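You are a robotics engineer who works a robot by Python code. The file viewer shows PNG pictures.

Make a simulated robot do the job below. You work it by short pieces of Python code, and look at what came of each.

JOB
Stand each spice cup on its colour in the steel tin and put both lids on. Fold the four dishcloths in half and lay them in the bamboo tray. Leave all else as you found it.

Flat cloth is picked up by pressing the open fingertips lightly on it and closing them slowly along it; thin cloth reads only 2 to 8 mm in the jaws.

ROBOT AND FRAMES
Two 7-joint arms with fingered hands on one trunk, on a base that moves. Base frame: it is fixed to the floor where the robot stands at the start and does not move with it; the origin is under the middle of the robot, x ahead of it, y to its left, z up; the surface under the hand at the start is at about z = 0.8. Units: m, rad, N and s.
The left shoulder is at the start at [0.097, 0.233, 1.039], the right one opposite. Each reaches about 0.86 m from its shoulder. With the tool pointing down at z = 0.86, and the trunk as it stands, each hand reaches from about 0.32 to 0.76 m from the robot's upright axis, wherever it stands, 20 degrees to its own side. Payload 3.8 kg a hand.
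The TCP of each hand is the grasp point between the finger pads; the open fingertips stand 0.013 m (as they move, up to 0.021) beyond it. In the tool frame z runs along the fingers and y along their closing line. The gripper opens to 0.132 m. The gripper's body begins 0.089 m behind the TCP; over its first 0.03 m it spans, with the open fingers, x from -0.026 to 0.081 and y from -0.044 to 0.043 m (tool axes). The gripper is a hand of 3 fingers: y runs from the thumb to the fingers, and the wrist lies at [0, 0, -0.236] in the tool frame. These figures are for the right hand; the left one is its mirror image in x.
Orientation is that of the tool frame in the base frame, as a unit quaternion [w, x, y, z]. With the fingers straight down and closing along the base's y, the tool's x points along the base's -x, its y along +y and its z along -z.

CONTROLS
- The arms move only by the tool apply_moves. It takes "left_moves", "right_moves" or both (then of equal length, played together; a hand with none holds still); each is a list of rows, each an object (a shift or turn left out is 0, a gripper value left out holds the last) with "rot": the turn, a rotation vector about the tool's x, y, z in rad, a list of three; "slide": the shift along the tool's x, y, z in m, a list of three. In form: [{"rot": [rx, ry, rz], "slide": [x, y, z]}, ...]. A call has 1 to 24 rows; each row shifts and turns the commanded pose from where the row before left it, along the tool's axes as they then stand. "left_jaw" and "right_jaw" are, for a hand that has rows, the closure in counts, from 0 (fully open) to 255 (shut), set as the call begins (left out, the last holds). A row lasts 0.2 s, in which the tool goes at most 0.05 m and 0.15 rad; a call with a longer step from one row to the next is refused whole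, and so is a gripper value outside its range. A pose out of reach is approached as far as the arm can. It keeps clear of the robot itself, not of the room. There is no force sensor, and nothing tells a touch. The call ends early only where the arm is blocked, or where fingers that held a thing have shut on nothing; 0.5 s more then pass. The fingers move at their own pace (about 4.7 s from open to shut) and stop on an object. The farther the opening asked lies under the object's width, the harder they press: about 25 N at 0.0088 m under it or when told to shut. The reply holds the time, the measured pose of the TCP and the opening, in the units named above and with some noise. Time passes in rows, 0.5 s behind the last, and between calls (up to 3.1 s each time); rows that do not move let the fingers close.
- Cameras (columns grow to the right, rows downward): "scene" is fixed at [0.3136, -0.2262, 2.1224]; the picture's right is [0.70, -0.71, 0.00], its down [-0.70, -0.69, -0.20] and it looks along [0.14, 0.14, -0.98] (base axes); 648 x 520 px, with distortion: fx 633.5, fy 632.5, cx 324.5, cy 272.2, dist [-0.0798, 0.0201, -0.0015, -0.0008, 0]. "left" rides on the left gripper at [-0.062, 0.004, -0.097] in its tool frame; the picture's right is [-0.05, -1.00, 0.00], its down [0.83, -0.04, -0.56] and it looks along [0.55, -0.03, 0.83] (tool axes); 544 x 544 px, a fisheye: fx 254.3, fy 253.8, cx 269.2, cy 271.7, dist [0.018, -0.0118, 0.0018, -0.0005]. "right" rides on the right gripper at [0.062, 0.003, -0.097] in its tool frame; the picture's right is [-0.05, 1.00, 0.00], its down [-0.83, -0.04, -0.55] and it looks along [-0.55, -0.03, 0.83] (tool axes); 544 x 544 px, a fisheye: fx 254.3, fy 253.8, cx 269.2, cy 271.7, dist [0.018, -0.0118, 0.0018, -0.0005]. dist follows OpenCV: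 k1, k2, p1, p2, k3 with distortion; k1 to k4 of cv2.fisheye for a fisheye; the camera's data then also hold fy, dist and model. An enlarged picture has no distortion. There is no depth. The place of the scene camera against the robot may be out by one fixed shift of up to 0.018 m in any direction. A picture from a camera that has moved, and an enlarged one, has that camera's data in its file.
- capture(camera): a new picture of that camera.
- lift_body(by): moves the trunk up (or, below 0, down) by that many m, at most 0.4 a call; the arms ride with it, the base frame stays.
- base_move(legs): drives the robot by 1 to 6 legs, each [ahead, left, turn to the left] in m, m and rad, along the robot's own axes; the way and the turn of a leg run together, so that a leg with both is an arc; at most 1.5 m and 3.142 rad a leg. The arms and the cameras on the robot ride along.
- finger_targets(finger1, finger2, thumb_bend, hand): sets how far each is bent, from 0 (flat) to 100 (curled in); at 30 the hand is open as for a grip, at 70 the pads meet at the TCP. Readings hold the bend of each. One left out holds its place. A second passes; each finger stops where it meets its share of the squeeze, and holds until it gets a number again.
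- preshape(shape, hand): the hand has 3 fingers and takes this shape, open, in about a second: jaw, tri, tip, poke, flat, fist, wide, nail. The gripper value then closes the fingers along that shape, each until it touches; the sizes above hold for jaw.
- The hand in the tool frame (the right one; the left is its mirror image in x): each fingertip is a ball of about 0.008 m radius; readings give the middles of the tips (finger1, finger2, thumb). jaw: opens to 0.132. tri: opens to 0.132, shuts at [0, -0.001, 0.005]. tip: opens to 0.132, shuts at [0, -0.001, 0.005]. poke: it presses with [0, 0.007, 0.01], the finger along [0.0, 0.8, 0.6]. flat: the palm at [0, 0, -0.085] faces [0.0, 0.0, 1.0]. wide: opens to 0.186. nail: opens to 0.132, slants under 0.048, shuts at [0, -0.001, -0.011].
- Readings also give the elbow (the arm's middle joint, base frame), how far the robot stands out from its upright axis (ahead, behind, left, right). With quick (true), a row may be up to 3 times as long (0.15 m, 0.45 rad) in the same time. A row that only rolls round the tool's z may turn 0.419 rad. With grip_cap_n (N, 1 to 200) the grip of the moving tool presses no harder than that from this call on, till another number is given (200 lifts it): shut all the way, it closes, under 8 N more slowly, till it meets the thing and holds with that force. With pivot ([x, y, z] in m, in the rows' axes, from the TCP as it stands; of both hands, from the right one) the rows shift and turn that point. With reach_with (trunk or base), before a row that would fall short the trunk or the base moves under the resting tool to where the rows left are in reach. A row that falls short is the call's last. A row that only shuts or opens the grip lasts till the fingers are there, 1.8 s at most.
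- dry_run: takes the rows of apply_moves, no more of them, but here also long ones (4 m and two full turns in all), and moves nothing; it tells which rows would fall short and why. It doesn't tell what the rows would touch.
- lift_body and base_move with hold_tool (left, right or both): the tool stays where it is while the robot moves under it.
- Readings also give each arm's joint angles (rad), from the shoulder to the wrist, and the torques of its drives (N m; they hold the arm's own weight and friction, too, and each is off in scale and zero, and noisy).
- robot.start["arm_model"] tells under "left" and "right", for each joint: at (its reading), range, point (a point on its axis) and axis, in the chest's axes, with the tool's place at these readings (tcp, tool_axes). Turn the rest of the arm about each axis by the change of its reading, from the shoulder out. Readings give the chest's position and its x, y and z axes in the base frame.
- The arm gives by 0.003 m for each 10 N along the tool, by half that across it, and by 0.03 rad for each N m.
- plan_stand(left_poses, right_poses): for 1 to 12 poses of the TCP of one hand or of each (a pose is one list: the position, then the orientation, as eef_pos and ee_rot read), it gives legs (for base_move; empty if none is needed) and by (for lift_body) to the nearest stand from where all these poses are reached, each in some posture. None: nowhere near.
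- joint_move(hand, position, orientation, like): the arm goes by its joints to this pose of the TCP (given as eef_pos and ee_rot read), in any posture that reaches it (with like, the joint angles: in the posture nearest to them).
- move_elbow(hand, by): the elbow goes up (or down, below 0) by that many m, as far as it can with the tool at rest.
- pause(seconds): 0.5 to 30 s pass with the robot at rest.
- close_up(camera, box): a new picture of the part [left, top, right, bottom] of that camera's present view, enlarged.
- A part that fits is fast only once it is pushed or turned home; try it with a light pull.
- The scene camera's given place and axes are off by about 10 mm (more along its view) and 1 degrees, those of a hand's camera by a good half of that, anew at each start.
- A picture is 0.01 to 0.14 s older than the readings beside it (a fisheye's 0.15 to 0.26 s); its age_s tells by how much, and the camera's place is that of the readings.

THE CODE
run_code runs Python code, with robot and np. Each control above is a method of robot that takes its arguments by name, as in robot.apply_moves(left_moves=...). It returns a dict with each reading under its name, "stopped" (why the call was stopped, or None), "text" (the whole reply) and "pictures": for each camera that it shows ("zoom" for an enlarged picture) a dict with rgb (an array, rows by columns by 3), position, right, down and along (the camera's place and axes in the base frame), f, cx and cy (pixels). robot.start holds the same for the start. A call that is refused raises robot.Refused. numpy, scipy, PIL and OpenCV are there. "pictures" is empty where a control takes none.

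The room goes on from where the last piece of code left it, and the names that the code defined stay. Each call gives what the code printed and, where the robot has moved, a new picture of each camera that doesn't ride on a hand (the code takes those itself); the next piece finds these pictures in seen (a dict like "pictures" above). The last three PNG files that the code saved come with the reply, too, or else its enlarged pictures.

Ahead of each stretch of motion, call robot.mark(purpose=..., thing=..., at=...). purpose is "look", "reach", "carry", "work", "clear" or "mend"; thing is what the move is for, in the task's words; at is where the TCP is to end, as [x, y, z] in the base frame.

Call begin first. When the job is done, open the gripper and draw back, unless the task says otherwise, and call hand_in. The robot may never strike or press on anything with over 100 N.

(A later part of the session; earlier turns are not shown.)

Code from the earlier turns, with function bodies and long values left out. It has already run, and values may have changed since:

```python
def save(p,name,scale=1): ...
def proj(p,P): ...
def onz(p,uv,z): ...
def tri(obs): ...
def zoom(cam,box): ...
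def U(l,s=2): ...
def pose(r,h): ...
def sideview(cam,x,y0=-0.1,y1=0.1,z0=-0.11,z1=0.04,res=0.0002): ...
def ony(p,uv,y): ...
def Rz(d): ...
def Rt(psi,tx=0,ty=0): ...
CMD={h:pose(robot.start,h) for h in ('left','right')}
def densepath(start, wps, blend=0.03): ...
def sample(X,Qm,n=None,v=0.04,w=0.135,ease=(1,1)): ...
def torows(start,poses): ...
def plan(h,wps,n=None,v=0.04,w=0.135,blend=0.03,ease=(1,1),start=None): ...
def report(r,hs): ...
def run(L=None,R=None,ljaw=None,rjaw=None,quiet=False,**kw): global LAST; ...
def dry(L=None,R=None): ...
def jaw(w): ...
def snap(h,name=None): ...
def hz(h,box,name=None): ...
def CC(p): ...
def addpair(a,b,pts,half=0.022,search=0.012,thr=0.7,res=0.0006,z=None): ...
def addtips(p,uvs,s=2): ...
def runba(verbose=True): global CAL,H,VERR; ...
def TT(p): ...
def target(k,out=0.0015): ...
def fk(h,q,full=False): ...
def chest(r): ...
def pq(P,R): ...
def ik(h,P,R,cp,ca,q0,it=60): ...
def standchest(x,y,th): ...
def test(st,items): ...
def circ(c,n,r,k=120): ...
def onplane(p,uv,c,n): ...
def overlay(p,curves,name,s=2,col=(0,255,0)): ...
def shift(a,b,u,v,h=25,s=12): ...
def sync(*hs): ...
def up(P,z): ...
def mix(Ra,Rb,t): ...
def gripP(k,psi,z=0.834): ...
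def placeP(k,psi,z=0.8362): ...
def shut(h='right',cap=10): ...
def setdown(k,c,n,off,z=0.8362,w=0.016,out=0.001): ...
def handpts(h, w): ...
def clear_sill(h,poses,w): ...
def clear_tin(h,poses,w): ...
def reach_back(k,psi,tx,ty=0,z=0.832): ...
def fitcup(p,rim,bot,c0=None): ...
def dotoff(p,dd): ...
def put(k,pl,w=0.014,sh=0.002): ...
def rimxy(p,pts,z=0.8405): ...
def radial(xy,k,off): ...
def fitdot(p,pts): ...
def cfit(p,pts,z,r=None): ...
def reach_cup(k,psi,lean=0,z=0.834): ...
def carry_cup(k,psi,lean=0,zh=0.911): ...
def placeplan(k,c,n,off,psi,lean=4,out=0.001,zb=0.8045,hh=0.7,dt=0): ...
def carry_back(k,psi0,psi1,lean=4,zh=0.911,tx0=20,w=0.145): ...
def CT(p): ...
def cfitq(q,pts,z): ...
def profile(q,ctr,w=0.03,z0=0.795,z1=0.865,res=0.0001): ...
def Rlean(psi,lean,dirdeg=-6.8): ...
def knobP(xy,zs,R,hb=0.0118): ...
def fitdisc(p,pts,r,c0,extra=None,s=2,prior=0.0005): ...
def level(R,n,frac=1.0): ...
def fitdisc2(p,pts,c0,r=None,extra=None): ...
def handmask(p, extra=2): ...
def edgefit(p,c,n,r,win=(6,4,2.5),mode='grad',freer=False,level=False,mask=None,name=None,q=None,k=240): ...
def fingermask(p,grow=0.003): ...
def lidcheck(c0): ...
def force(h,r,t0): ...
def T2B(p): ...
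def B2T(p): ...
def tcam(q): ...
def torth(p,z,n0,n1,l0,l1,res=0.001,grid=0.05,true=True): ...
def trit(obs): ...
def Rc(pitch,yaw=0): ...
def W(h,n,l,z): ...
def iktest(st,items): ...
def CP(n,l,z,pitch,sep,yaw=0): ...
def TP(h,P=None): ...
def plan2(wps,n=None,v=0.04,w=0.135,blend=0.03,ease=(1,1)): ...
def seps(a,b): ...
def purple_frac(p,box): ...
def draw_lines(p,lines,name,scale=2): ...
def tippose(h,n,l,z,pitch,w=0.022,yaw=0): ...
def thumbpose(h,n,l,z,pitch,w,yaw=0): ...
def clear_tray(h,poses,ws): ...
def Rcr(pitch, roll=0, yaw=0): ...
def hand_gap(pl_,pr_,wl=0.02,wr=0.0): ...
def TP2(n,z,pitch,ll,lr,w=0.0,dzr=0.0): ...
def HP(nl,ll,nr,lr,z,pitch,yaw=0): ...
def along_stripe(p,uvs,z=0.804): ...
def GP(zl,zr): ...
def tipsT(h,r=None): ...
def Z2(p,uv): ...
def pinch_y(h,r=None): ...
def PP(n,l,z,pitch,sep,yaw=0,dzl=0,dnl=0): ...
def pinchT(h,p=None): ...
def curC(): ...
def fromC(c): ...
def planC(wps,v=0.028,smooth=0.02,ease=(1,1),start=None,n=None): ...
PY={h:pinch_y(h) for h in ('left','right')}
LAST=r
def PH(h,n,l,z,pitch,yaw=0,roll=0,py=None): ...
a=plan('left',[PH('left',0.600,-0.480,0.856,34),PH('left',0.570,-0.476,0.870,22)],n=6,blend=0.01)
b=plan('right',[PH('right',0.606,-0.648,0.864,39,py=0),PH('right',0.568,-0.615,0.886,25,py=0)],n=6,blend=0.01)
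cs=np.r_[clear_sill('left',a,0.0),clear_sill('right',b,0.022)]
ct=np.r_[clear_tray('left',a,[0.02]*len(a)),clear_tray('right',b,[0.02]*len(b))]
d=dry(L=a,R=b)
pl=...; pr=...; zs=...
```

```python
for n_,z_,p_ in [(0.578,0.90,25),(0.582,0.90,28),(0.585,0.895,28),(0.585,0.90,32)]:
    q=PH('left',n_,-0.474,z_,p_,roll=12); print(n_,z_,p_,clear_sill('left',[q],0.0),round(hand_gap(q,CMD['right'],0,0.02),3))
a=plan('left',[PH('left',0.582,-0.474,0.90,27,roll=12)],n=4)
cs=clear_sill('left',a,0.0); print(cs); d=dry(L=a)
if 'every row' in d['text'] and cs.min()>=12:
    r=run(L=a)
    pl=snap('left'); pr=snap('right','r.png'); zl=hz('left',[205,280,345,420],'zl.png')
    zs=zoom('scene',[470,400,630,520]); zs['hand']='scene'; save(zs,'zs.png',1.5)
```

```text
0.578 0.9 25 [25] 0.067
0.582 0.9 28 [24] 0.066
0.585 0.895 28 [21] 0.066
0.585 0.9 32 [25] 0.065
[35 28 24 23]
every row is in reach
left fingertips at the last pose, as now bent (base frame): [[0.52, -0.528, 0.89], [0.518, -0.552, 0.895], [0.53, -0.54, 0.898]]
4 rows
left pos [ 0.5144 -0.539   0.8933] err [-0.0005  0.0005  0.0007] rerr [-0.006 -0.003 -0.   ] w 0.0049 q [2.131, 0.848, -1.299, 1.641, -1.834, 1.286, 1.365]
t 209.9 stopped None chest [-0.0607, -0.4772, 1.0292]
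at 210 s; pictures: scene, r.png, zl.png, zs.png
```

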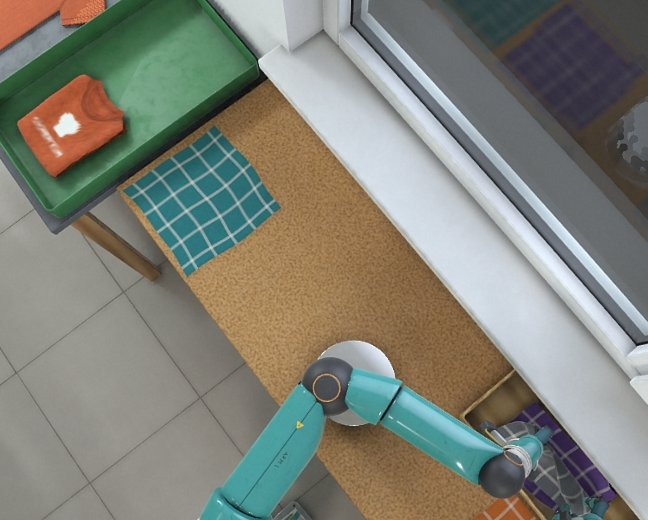

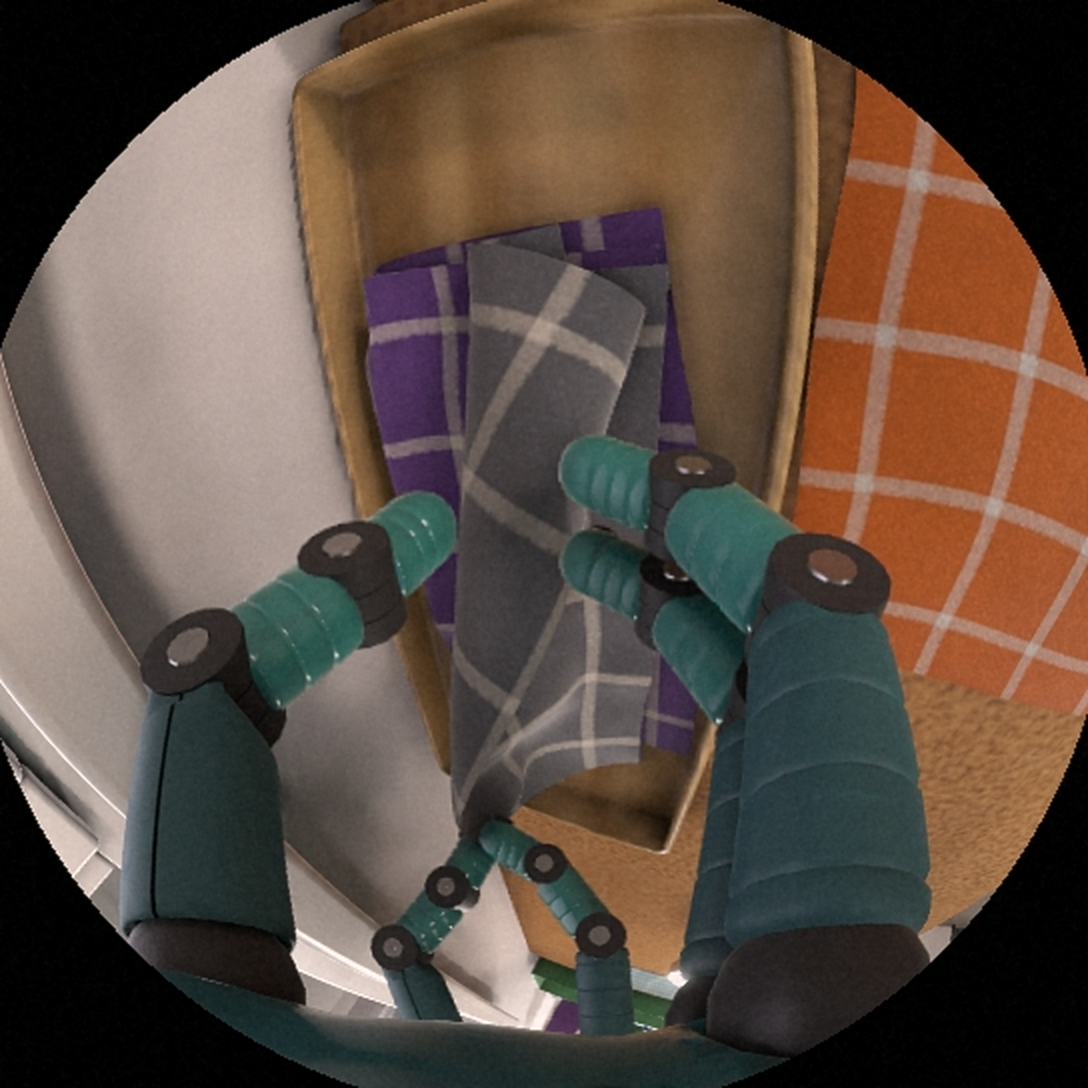

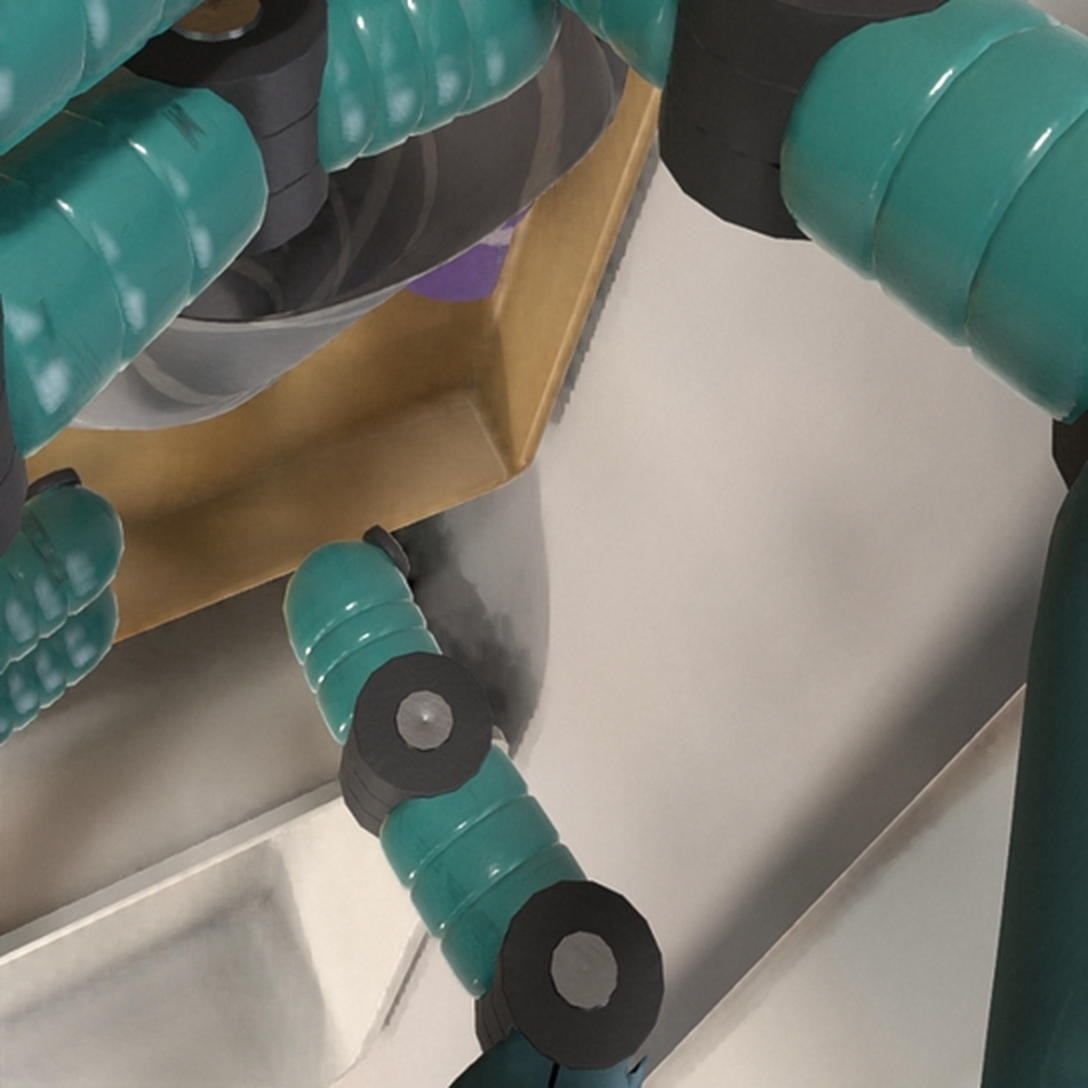

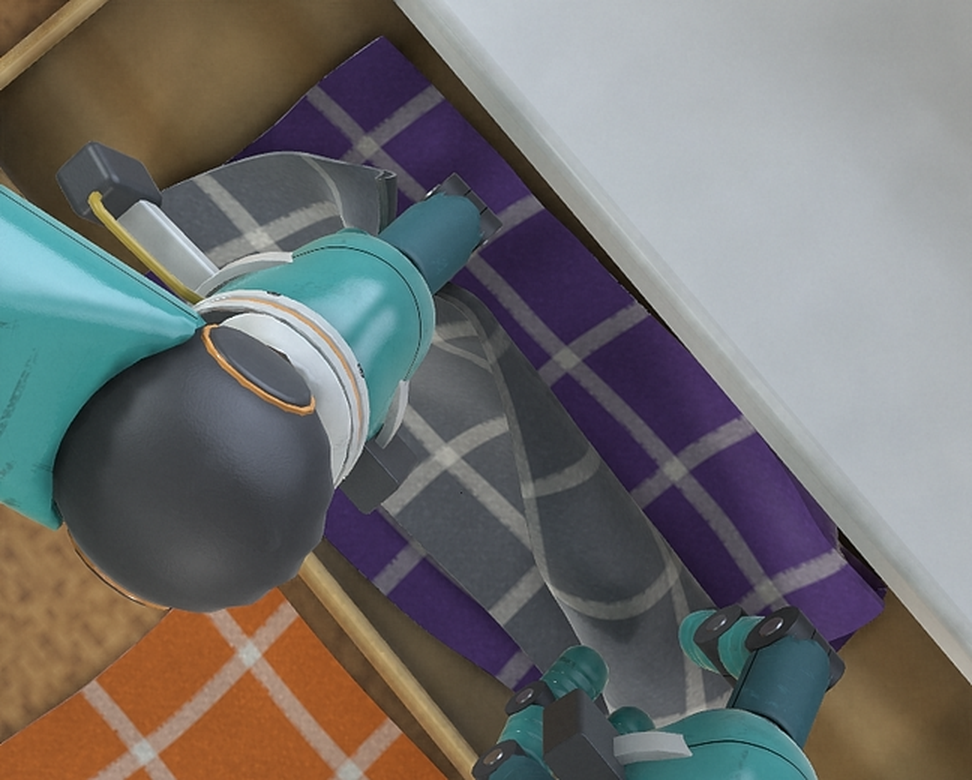

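```python
zs=zoom('scene',[525,440,605,520]); zs['hand']='scene'; save(zs,'zs.png',1.7)
zr=hz('right',[200,230,380,420],'zr.png')
```

```text
at 210 s; pictures: zs.png, zr.png
```

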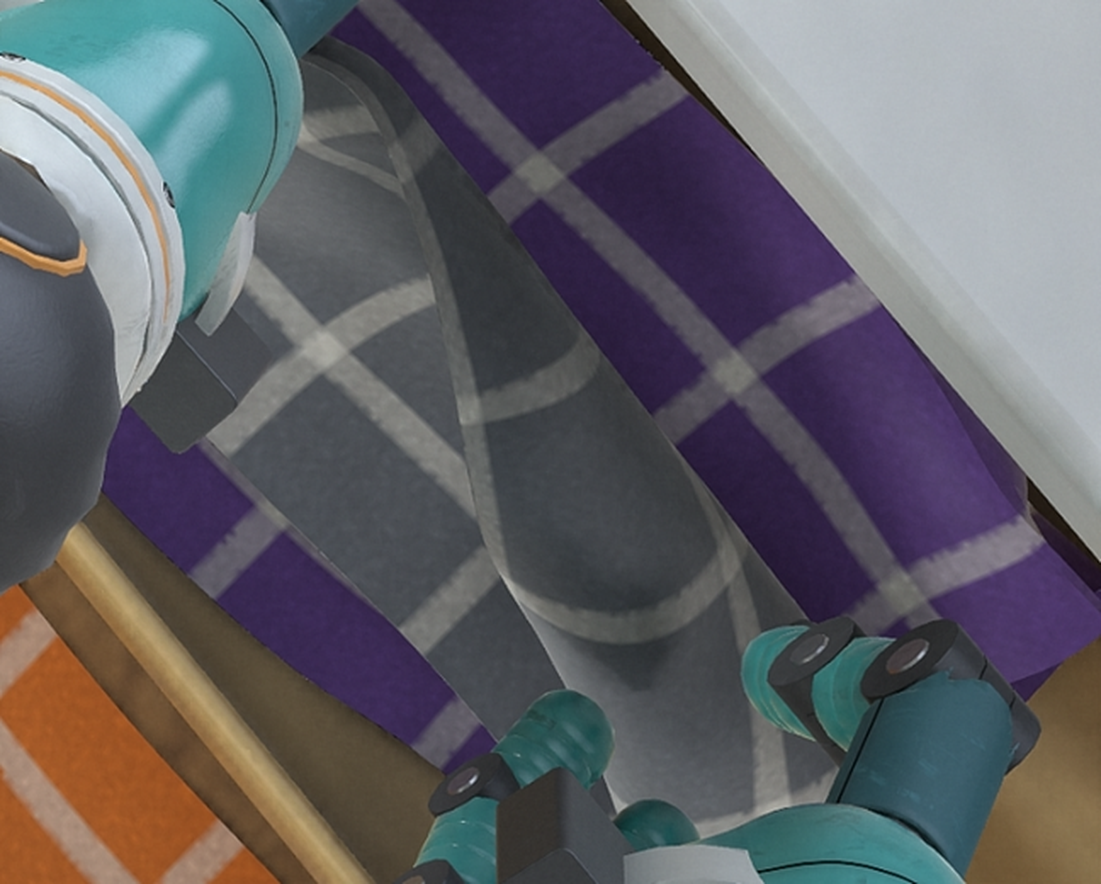

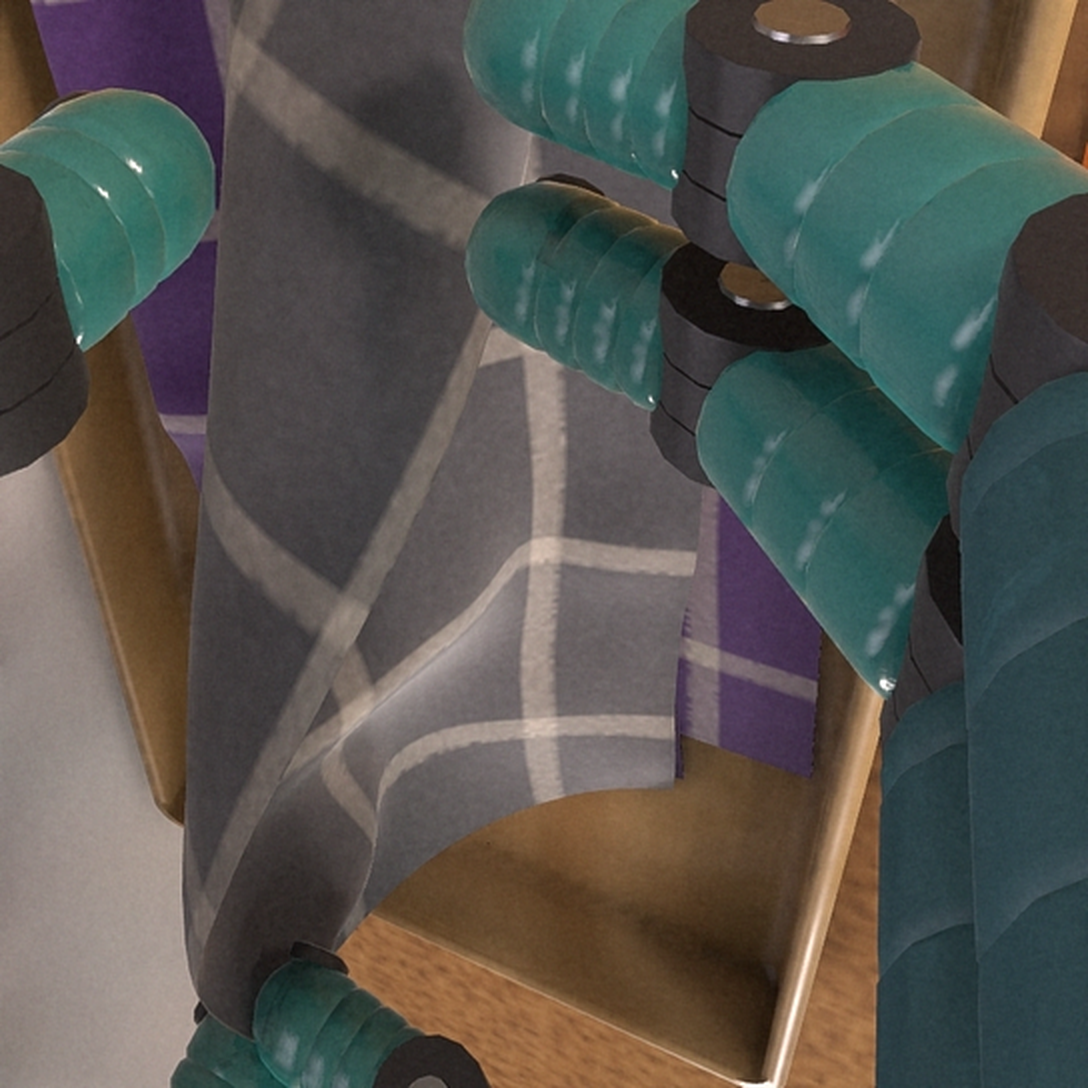

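```python
for nm,s_,r_ in [('2nd',(395,160),(200,915)),('3rd',(468,410),(345,622)),('3rd +25',(590,362),(218,505)),('4th x stripe2',(728,565),(240,55)),('4th mid',(625,630),(365,155)),('top stripe x 3rd',(322,345),(545,548))]:
    X,e=tri([(CC(zr),U([r_])),(CC(zs),U([s_],1.7))]); print(nm,B2T(X).round(4),np.round(e,4))
for z in (0.83,0.835,0.84,0.845): print(z,B2T(onz(CC(zs),U([(515,595)],1.7),z)[0]).round(4), (proj(CC(zr),onz(CC(zs),U([(515,595)],1.7),z))*2).round())
print(pinchT('left'), tipsT('right').round(4))
```

```text
2nd [ 0.5906 -0.5022  0.9049] [0.0003 0.0003]
3rd [ 0.5757 -0.5468  0.8836] [0.0004 0.0004]
3rd +25 [ 0.5976 -0.5548  0.879 ] [0.0019 0.0019]
4th x stripe2 [ 0.6011 -0.6051  0.8509] [0.0002 0.0002]
4th mid [ 0.5786 -0.5995  0.8592] [0.0015 0.0015]
top stripe x 3rd [ 0.565  -0.5311  0.8513] [0.0044 0.0044]
0.83 [ 0.5713 -0.5918  0.83  ] [[524. 108.]]
0.835 [ 0.5704 -0.5902  0.835 ] [[518. 137.]]
0.84 [ 0.5695 -0.5886  0.84  ] [[511. 168.]]
0.845 [ 0.5685 -0.587   0.845 ] [[504. 200.]]
[ 0.582 -0.474  0.9  ] [[ 0.5537 -0.6268  0.8732]
 [ 0.5535 -0.602   0.8739]
 [ 0.5879 -0.614   0.8921]]
at 210 s; pictures: none, as the robot has not moved
```

```python
def RH(n,l,z,pitch,roll,yaw=0): return PH('right',n,l,z,pitch,yaw,roll,py=0)
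def tipsAt(h,p,w):
    sg=1 if h=='right' else -1
    return np.array([TP(h,p[0]+p[1]@np.array(t)) for t in ([0.012*sg,0.008+w/2,0.0055],[-0.012*sg,0.008+w/2,0.0055],[0,-0.009-w/2,0.004])])
wp=[RH(0.548,-0.605,0.888,38,-12),RH(0.553,-0.586,0.870,49,-25),RH(0.578,-0.583,0.869,50,-25)]
b=plan('right',wp,v=0.016,blend=0.01)
print(len(b),clear_sill('right',b,0.03),clear_tray('right',b,[0.03]*len(b)),[round(float(hand_gap(CMD['left'],y,0,0.03)),3) for y in b])
for y in b: print(tipsAt('right',y,0.03).round(3).tolist())
print(dry(R=b)['text'][:200])
```

```text
8 [33 45 58 64 68 63 53 49] [42 38 34 26 16 11 12 13] [0.069, 0.076, 0.087, 0.082, 0.074, 0.069, 0.066, 0.065]
[[0.546, -0.625, 0.87], [0.546, -0.601, 0.871], [0.587, -0.614, 0.894]]
[[0.541, -0.62, 0.869], [0.541, -0.596, 0.872], [0.58, -0.611, 0.896]]
[[0.534, -0.614, 0.868], [0.534, -0.59, 0.872], [0.571, -0.608, 0.899]]
[[0.536, -0.604, 0.86], [0.536, -0.581, 0.866], [0.57, -0.602, 0.894]]
[[0.54, -0.594, 0.851], [0.54, -0.571, 0.86], [0.571, -0.596, 0.888]]
[[0.551, -0.587, 0.846], [0.551, -0.565, 0.856], [0.58, -0.592, 0.884]]
[[0.562, -0.586, 0.845], [0.562, -0.564, 0.855], [0.591, -0.59, 0.883]]
[[0.567, -0.585, 0.845], [0.567, -0.563, 0.855], [0.596, -0.59, 0.883]]
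every row is in reach
right fingertips at the last pose, as now bent (base frame): [[0.496, -0.649, 0.848], [0.499, -0.627, 0.859], [0.52, -0.654, 0.882]]
every row is in reach
right fingertips at the last pose, as now bent (base frame): [[0.496, -0.649, 0.848], [0.499, -0.627, 0.859], [0.52, -0.654, 0.882]]
at 210 s; pictures: scene
```

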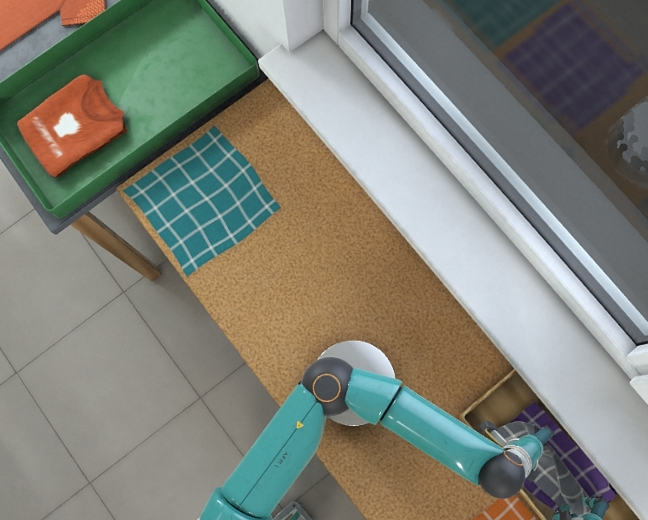

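```python
wp=[RH(0.548,-0.602,0.888,38,-14),RH(0.552,-0.580,0.873,48,-28),RH(0.563,-0.576,0.870,49,-29)]
b=plan('right',wp,v=0.018,blend=0.01)
cs=clear_sill('right',b,0.03); ct=clear_tray('right',b,[0.03]*len(b)); print(len(b),cs,ct,[round(float(hand_gap(CMD['left'],y,0,0.03)),3) for y in b])
print(tipsAt('right',b[-1],0.03).round(3).tolist()); d=dry(R=b)
if 'every row' in d['text'] and cs.min()>=12 and ct.min()>=9:
    robot.mark(purpose='mend',thing='grey dishcloth (pinch its midline again)',at=RH(0.588,-0.577,0.876,49,-29)[0].round(3).tolist())
    r=run(R=b,rjaw=jaw(0.030))
    pl=snap('left','l.png'); pr=snap('right','r.png')
    zs=zoom('scene',[525,440,605,520]); zs['hand']='scene'; save(zs,'zs.png',1.7)
```

```text
7 [33 45 58 63 68 66 62] [42 38 34 27 18 13 12] [0.069, 0.077, 0.086, 0.077, 0.068, 0.061, 0.059]
[[0.552, -0.576, 0.846], [0.552, -0.555, 0.857], [0.582, -0.584, 0.884]]
every row is in reach
right fingertips at the last pose, as now bent (base frame): [[0.482, -0.638, 0.849], [0.485, -0.618, 0.861], [0.506, -0.646, 0.882]]
7 rows
right pos [ 0.4911 -0.638   0.8713] err [0.0013 0.0001 0.0001] rerr [ 0.001  0.002 -0.   ] w 0.0284 q [1.876, 1.258, -1.347, 2.152, 0.641, -0.972, -1.208]
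t 211.9 stopped None chest [-0.0605, -0.4772, 1.0292]
at 212 s; pictures: scene, l.png, r.png, zs.png
```

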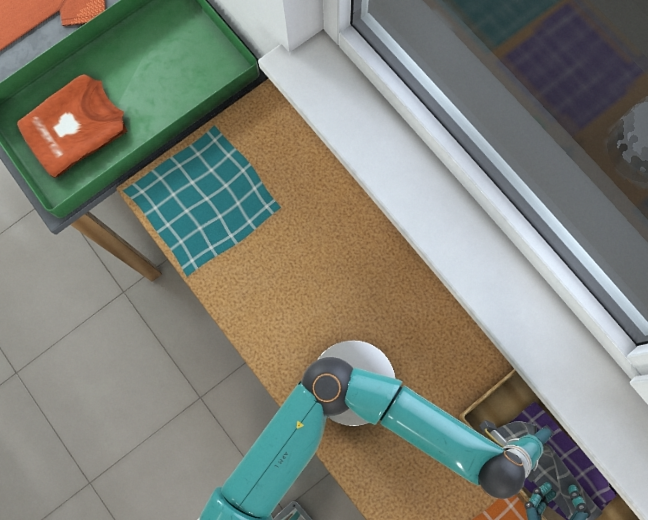

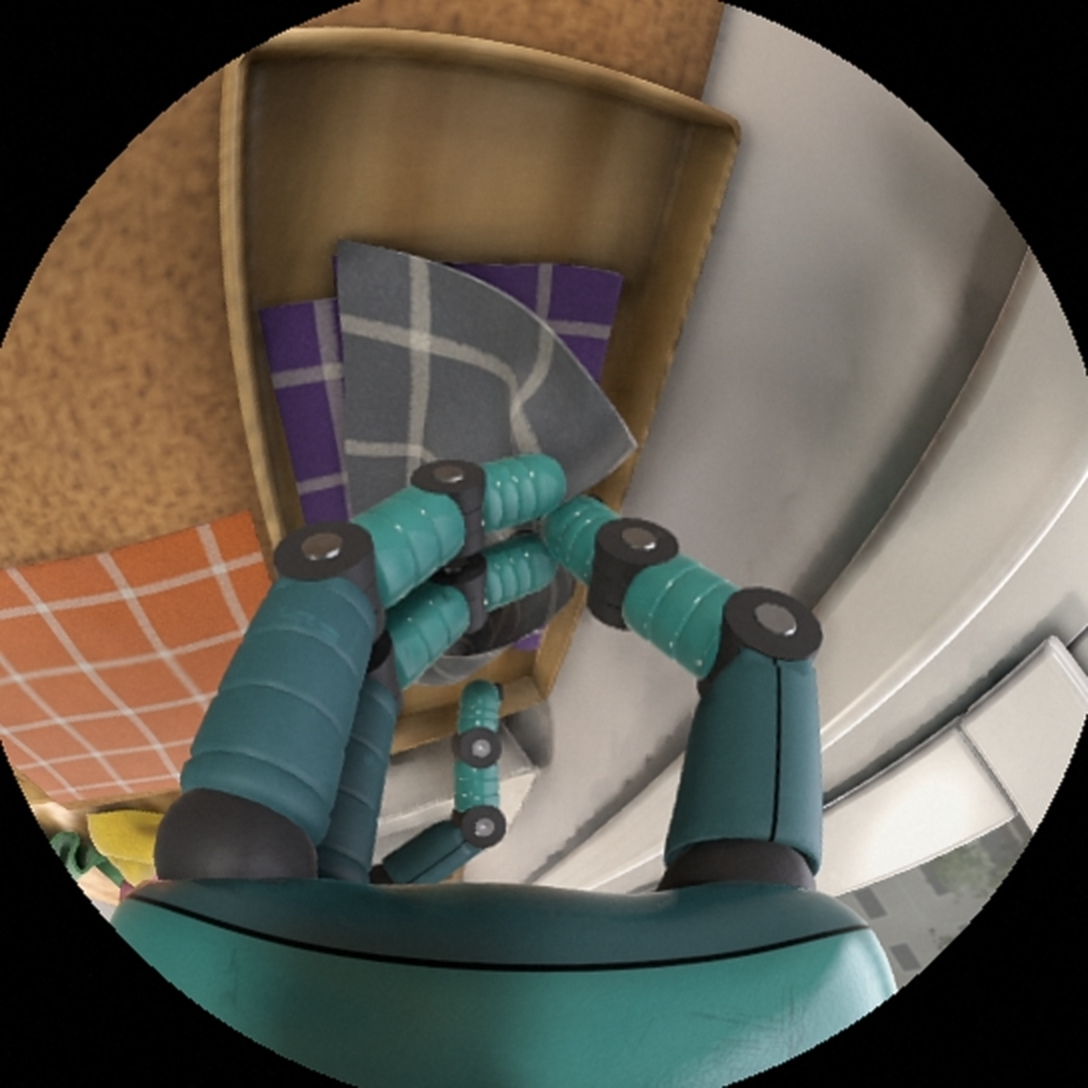

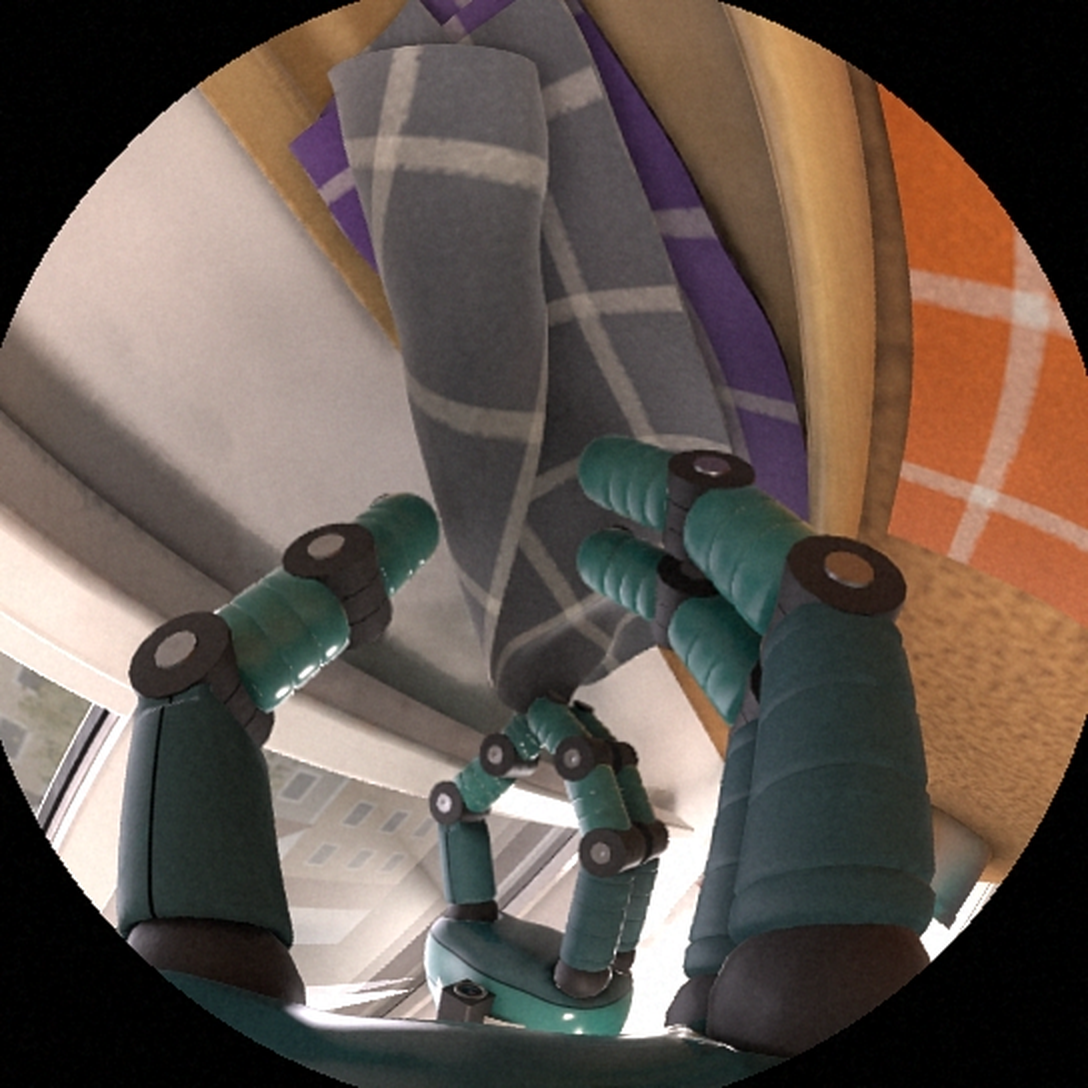

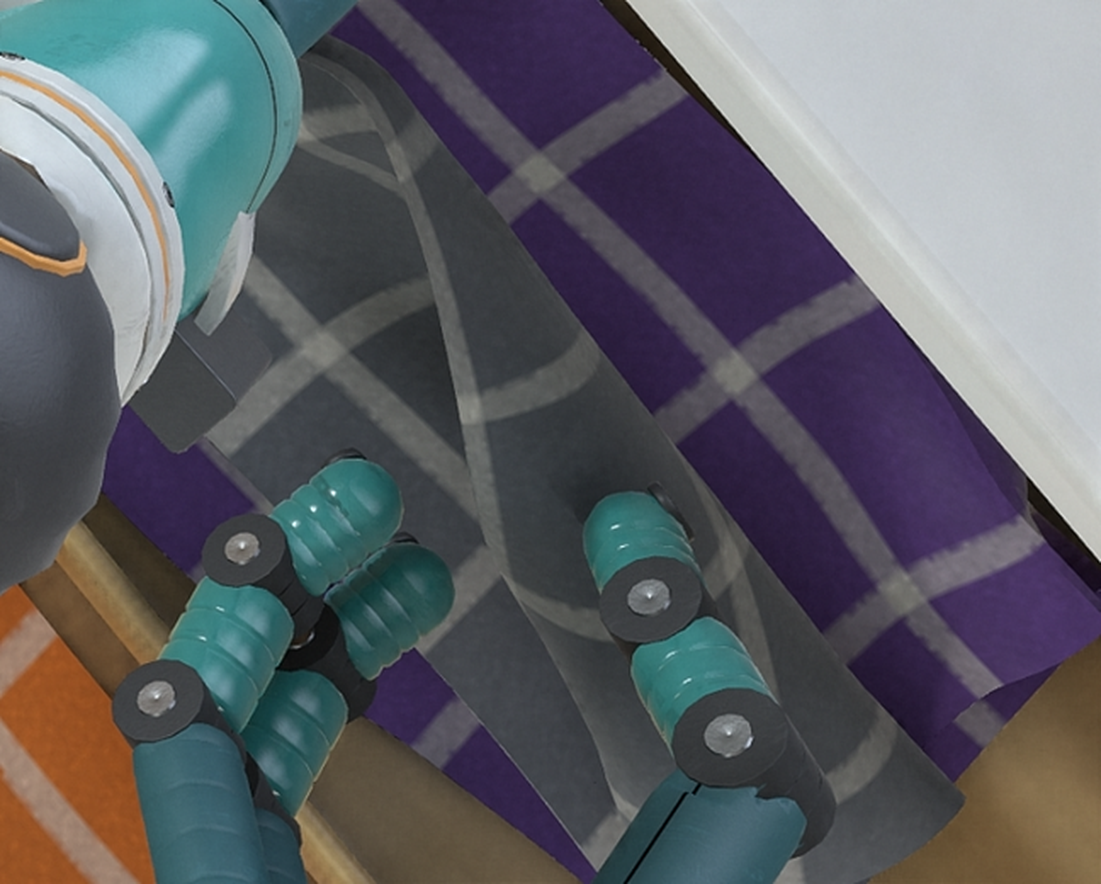

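```python
Pr_,Rr_=pose(LAST,'right')
for nm,s_,r_ in [('3rd',(468,410),(495,603)),('4th edge',(518,597),(538,425)),('4th mid',(600,628),(478,420)),('3rd+',(540,395),(475,585))]:
    X,e=tri([(CC(pr),U([r_])),(CC(zs),U([s_],1.7))]); print(nm,B2T(X).round(4),np.round(e,4),'tool',(Rr_.T@(X-Pr_)).round(4))
for nm,r0,r_ in [('3rd',(345,622),(495,603)),('4th x stripe2',(240,55),(408,388)),('4th mid',(365,155),(470,418))]:
    X,e=tri([(CC(pr),U([r_])),(CC(zr),U([r0]))]); print(nm,B2T(X).round(4),np.round(e,4),'tool',(Rr_.T@(X-Pr_)).round(4))
print(LAST['right_fingertips'])
zr_old=zr; zr=hz('right',[185,160,335,330],'zr.png')
```

```text
3rd [ 0.5767 -0.5476  0.8828] [0.0007 0.0007] tool [-0.0299 -0.0063  0.0124]
4th edge [ 0.5678 -0.5861  0.8495] [0.0001 0.0001] tool [0.0199 0.0074 0.0126]
4th mid [ 0.5734 -0.5954  0.8585] [0.0009 0.0009] tool [ 0.0237 -0.0056  0.0087]
3rd+ [ 0.5863 -0.5515  0.8832] [0.0019 0.0019] tool [-0.0267 -0.0143  0.0181]
3rd [ 0.5756 -0.5483  0.8837] [0.0011 0.0011] tool [-0.0297 -0.0064  0.0108]
4th x stripe2 [ 0.5952 -0.6051  0.8588] [0.0043 0.0043] tool [ 0.0321 -0.0237  0.0218]
4th mid [ 0.5813 -0.5942  0.8559] [0.0029 0.0029] tool [ 0.0239 -0.0087  0.0166]
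[[0.0116, 0.0238, 0.0058], [-0.0119, 0.0229, 0.0066], [0.0004, -0.0247, 0.0042]]
at 212 s; pictures: zr.png
```

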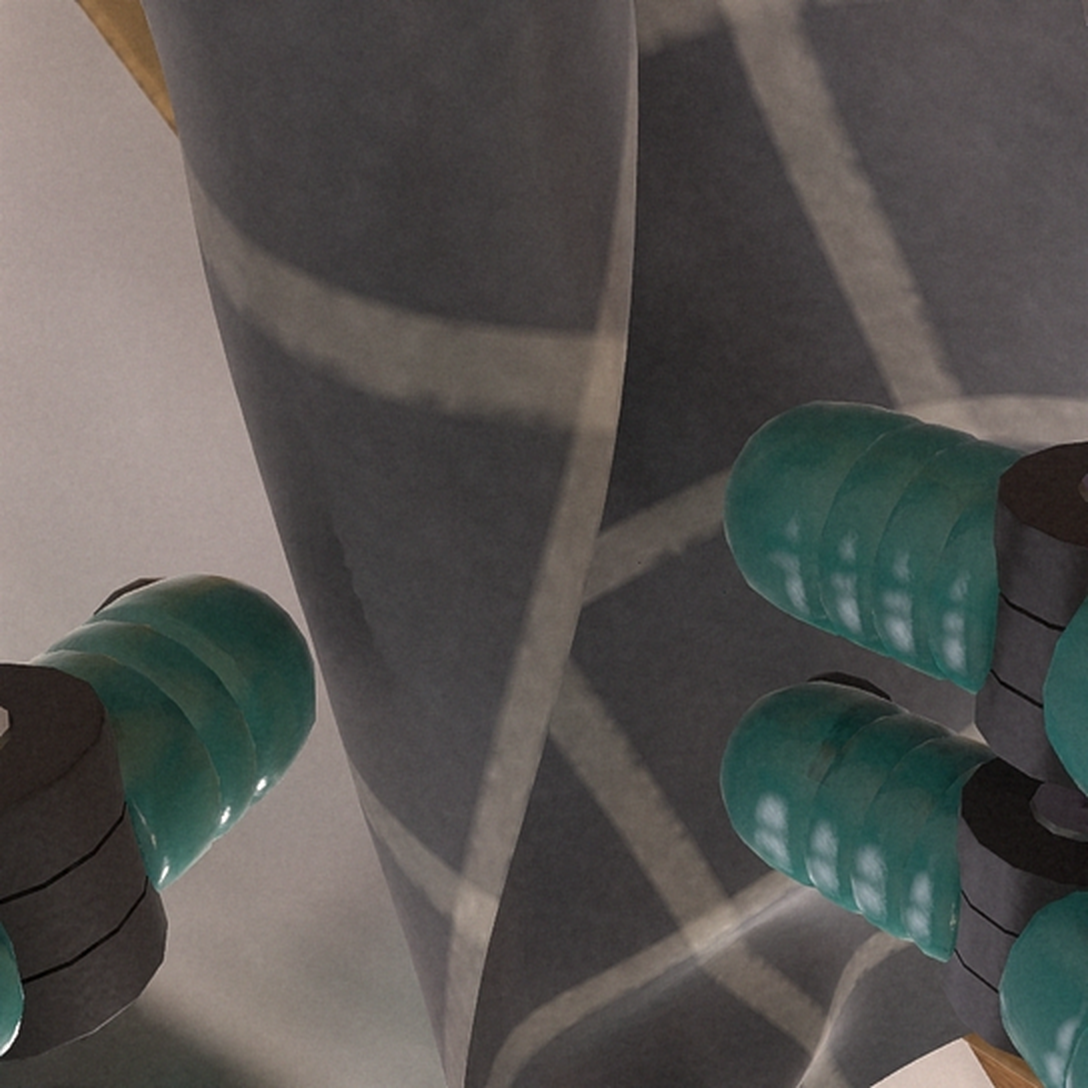

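```python
B0=(CMD['right'][0].copy(),CMD['right'][1].copy())
def RO(y,z,x=0): return (B0[0]+B0[1]@np.array([x,y,z]),B0[1])
b=[RO(-0.004,0.003),RO(-0.008,0.010),RO(-0.011,0.018),RO(-0.013,0.022)]
cs=clear_sill('right',b,0.045); ct=clear_tray('right',b,[0.045]*len(b)); print(cs,ct,[round(float(hand_gap(CMD['left'],y,0,0.045)),3) for y in b])
if cs.min()>=12 and ct.min()>=9:
    r=run(R=b,rjaw=jaw(0.045)); print(r['right_fingertips'])
    pr=snap('right','r.png'); zl=hz('left',[180,270,320,410],'zl.png')
    zs=zoom('scene',[525,440,605,520]); zs['hand']='scene'; save(zs,'zs.png',1.7)
```

```text
[55 49 43 39] [11 11 11 11] [0.059, 0.058, 0.056, 0.056]
4 rows
right pos [ 0.5151 -0.6385  0.8667] err [ 0.      0.0004 -0.0005] rerr [-0.     0.003  0.001] w 0.0427 q [1.878, 1.22, -1.353, 2.056, 0.658, -0.923, -1.251]
t 213.2 stopped None chest [-0.0607, -0.4772, 1.0292]
[[0.0128, 0.0297, 0.0062], [-0.0118, 0.0302, 0.0057], [-0.0001, -0.0316, 0.0048]]
at 213 s; pictures: scene, r.png, zl.png, zs.png
```

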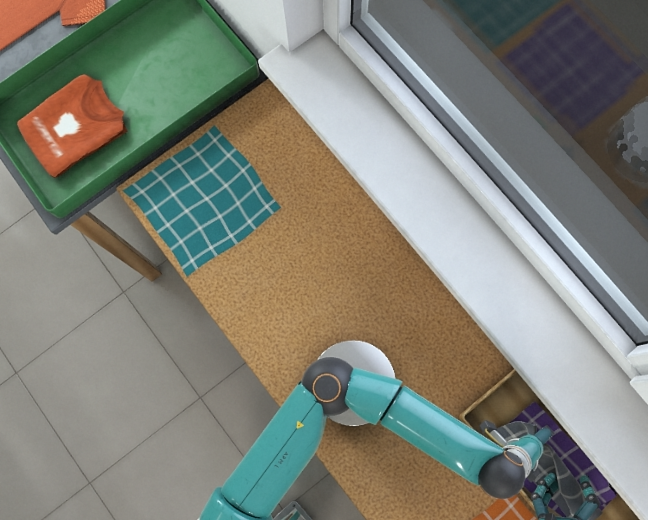

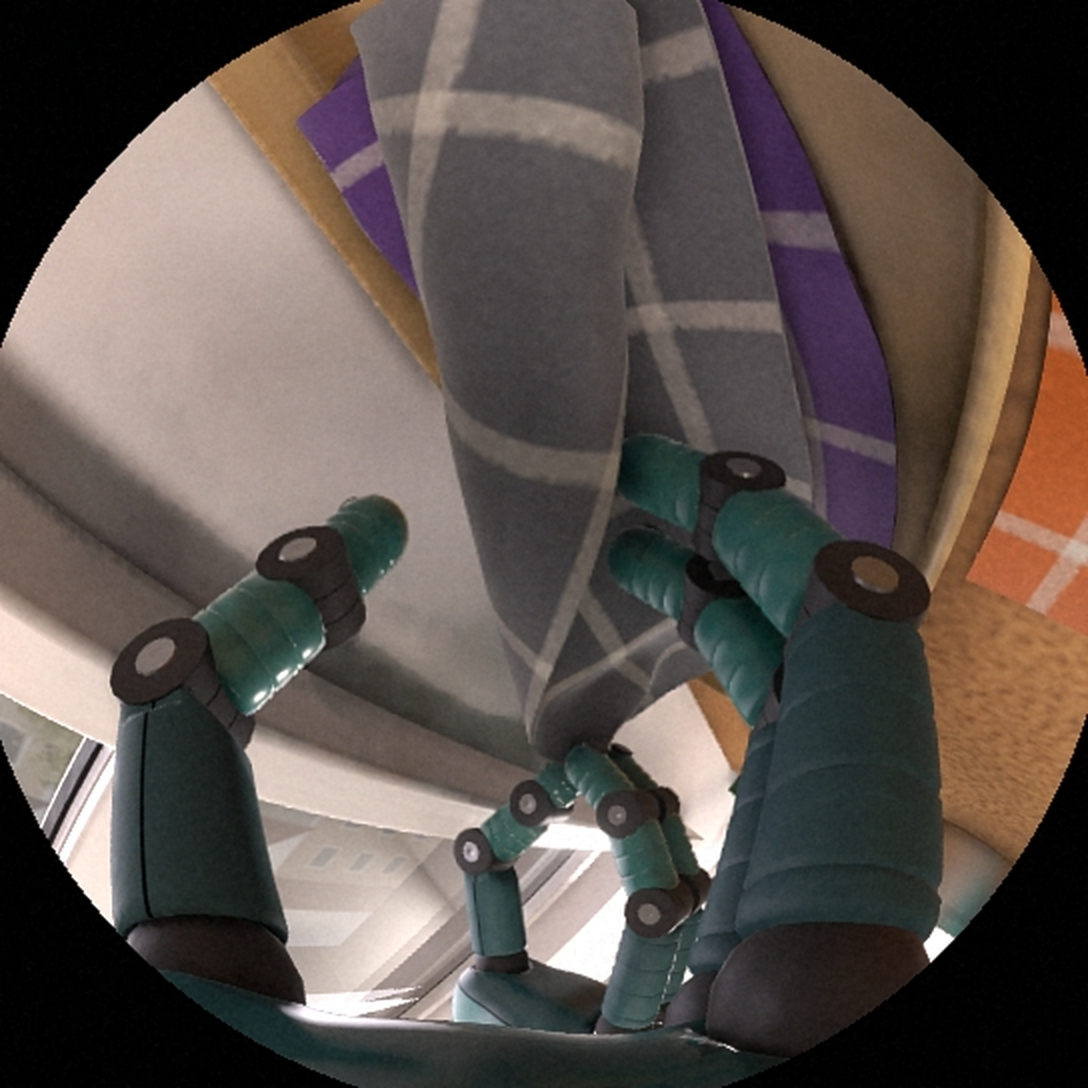

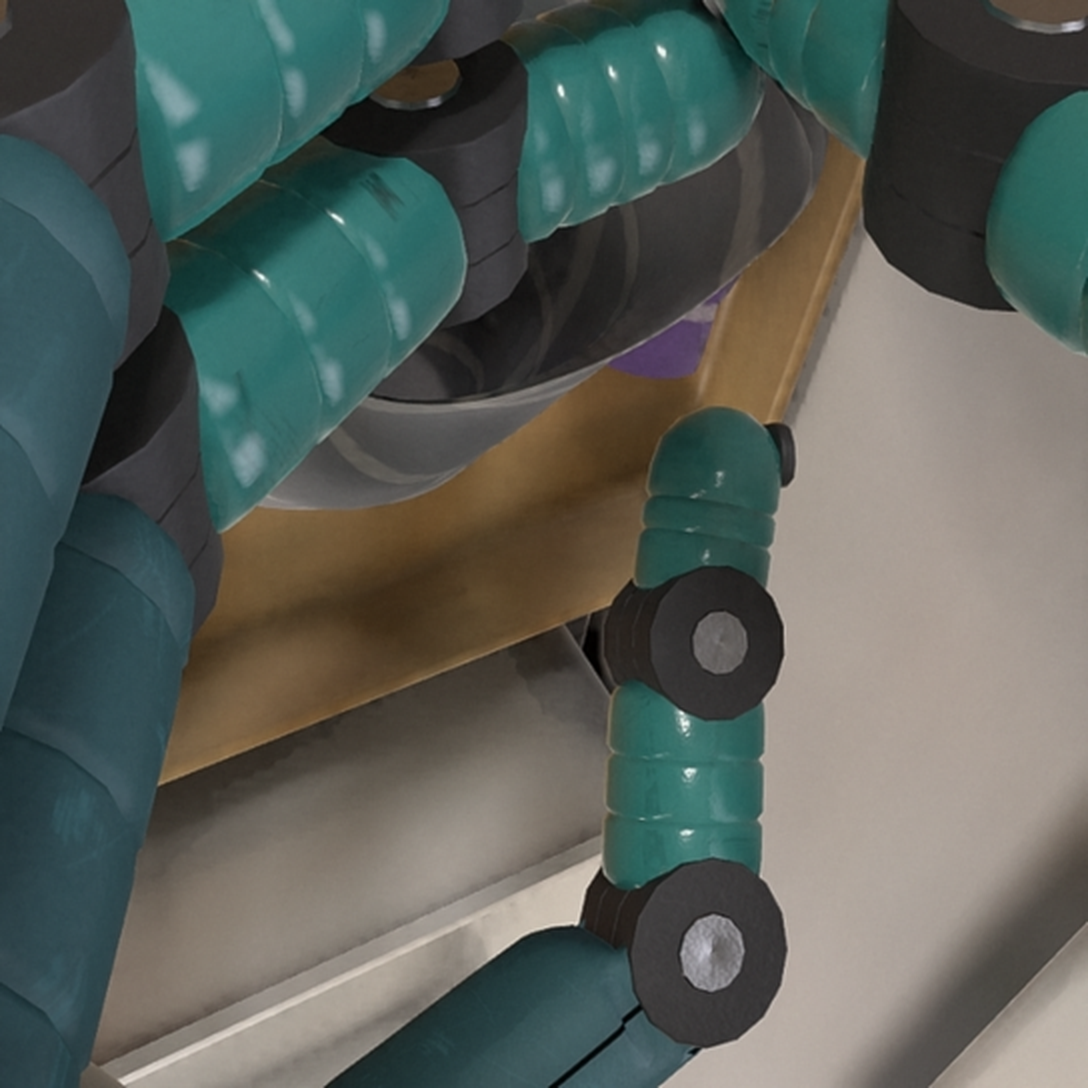

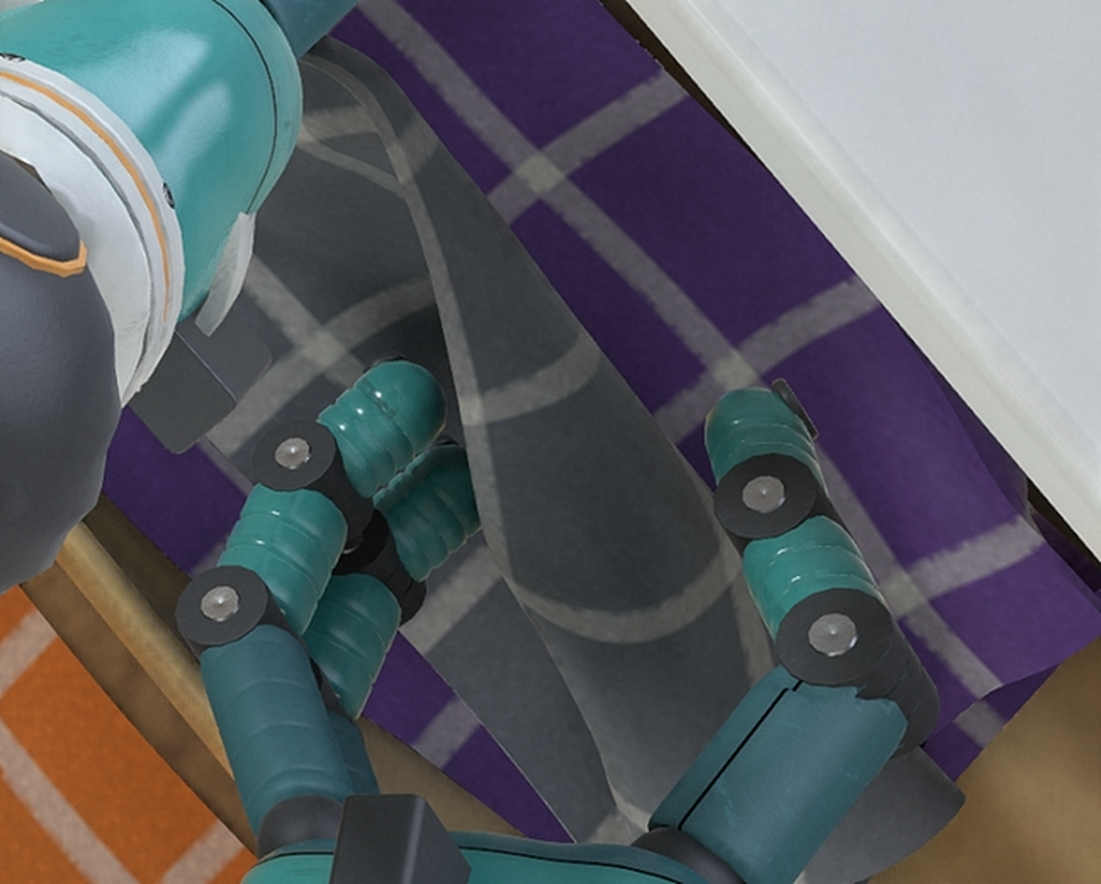

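```python
b=[RO(-0.015,0.023,0.001),RO(-0.017,0.023,0.002),RO(-0.019,0.021,0.003),RO(-0.020,0.017,0.004),RO(-0.021,0.013,0.005),RO(-0.021,0.010,0.005)]
cs=clear_sill('right',b,0.03); ct=clear_tray('right',b,[0.04]*len(b)); print(cs,ct)
if cs.min()>=12 and ct.min()>=9:
    r=run(R=b,rjaw=jaw(0.015)); print(r['right_fingertips'])
    pr=snap('right','r.png'); zl=hz('left',[180,270,320,410],'zl.png')
    zs=zoom('scene',[525,440,605,520]); zs['hand']='scene'; save(zs,'zs.png',1.7)
```

```text
[38 37 36 37 38 40] [12 13 15 17 19 20]
6 rows
right pos [ 0.5108 -0.6487  0.8766] err [ 0.0008  0.0007 -0.0003] rerr [0.001 0.001 0.002] w 0.0164 q [1.888, 1.264, -1.346, 2.079, 0.689, -0.915, -1.272]
t 214.8 stopped None chest [-0.0606, -0.4772, 1.0292]
[[0.0123, 0.0148, 0.0044], [-0.0122, 0.0145, 0.005], [-0.0012, -0.0167, 0.0038]]
at 215 s; pictures: scene, r.png, zl.png, zs.png
```

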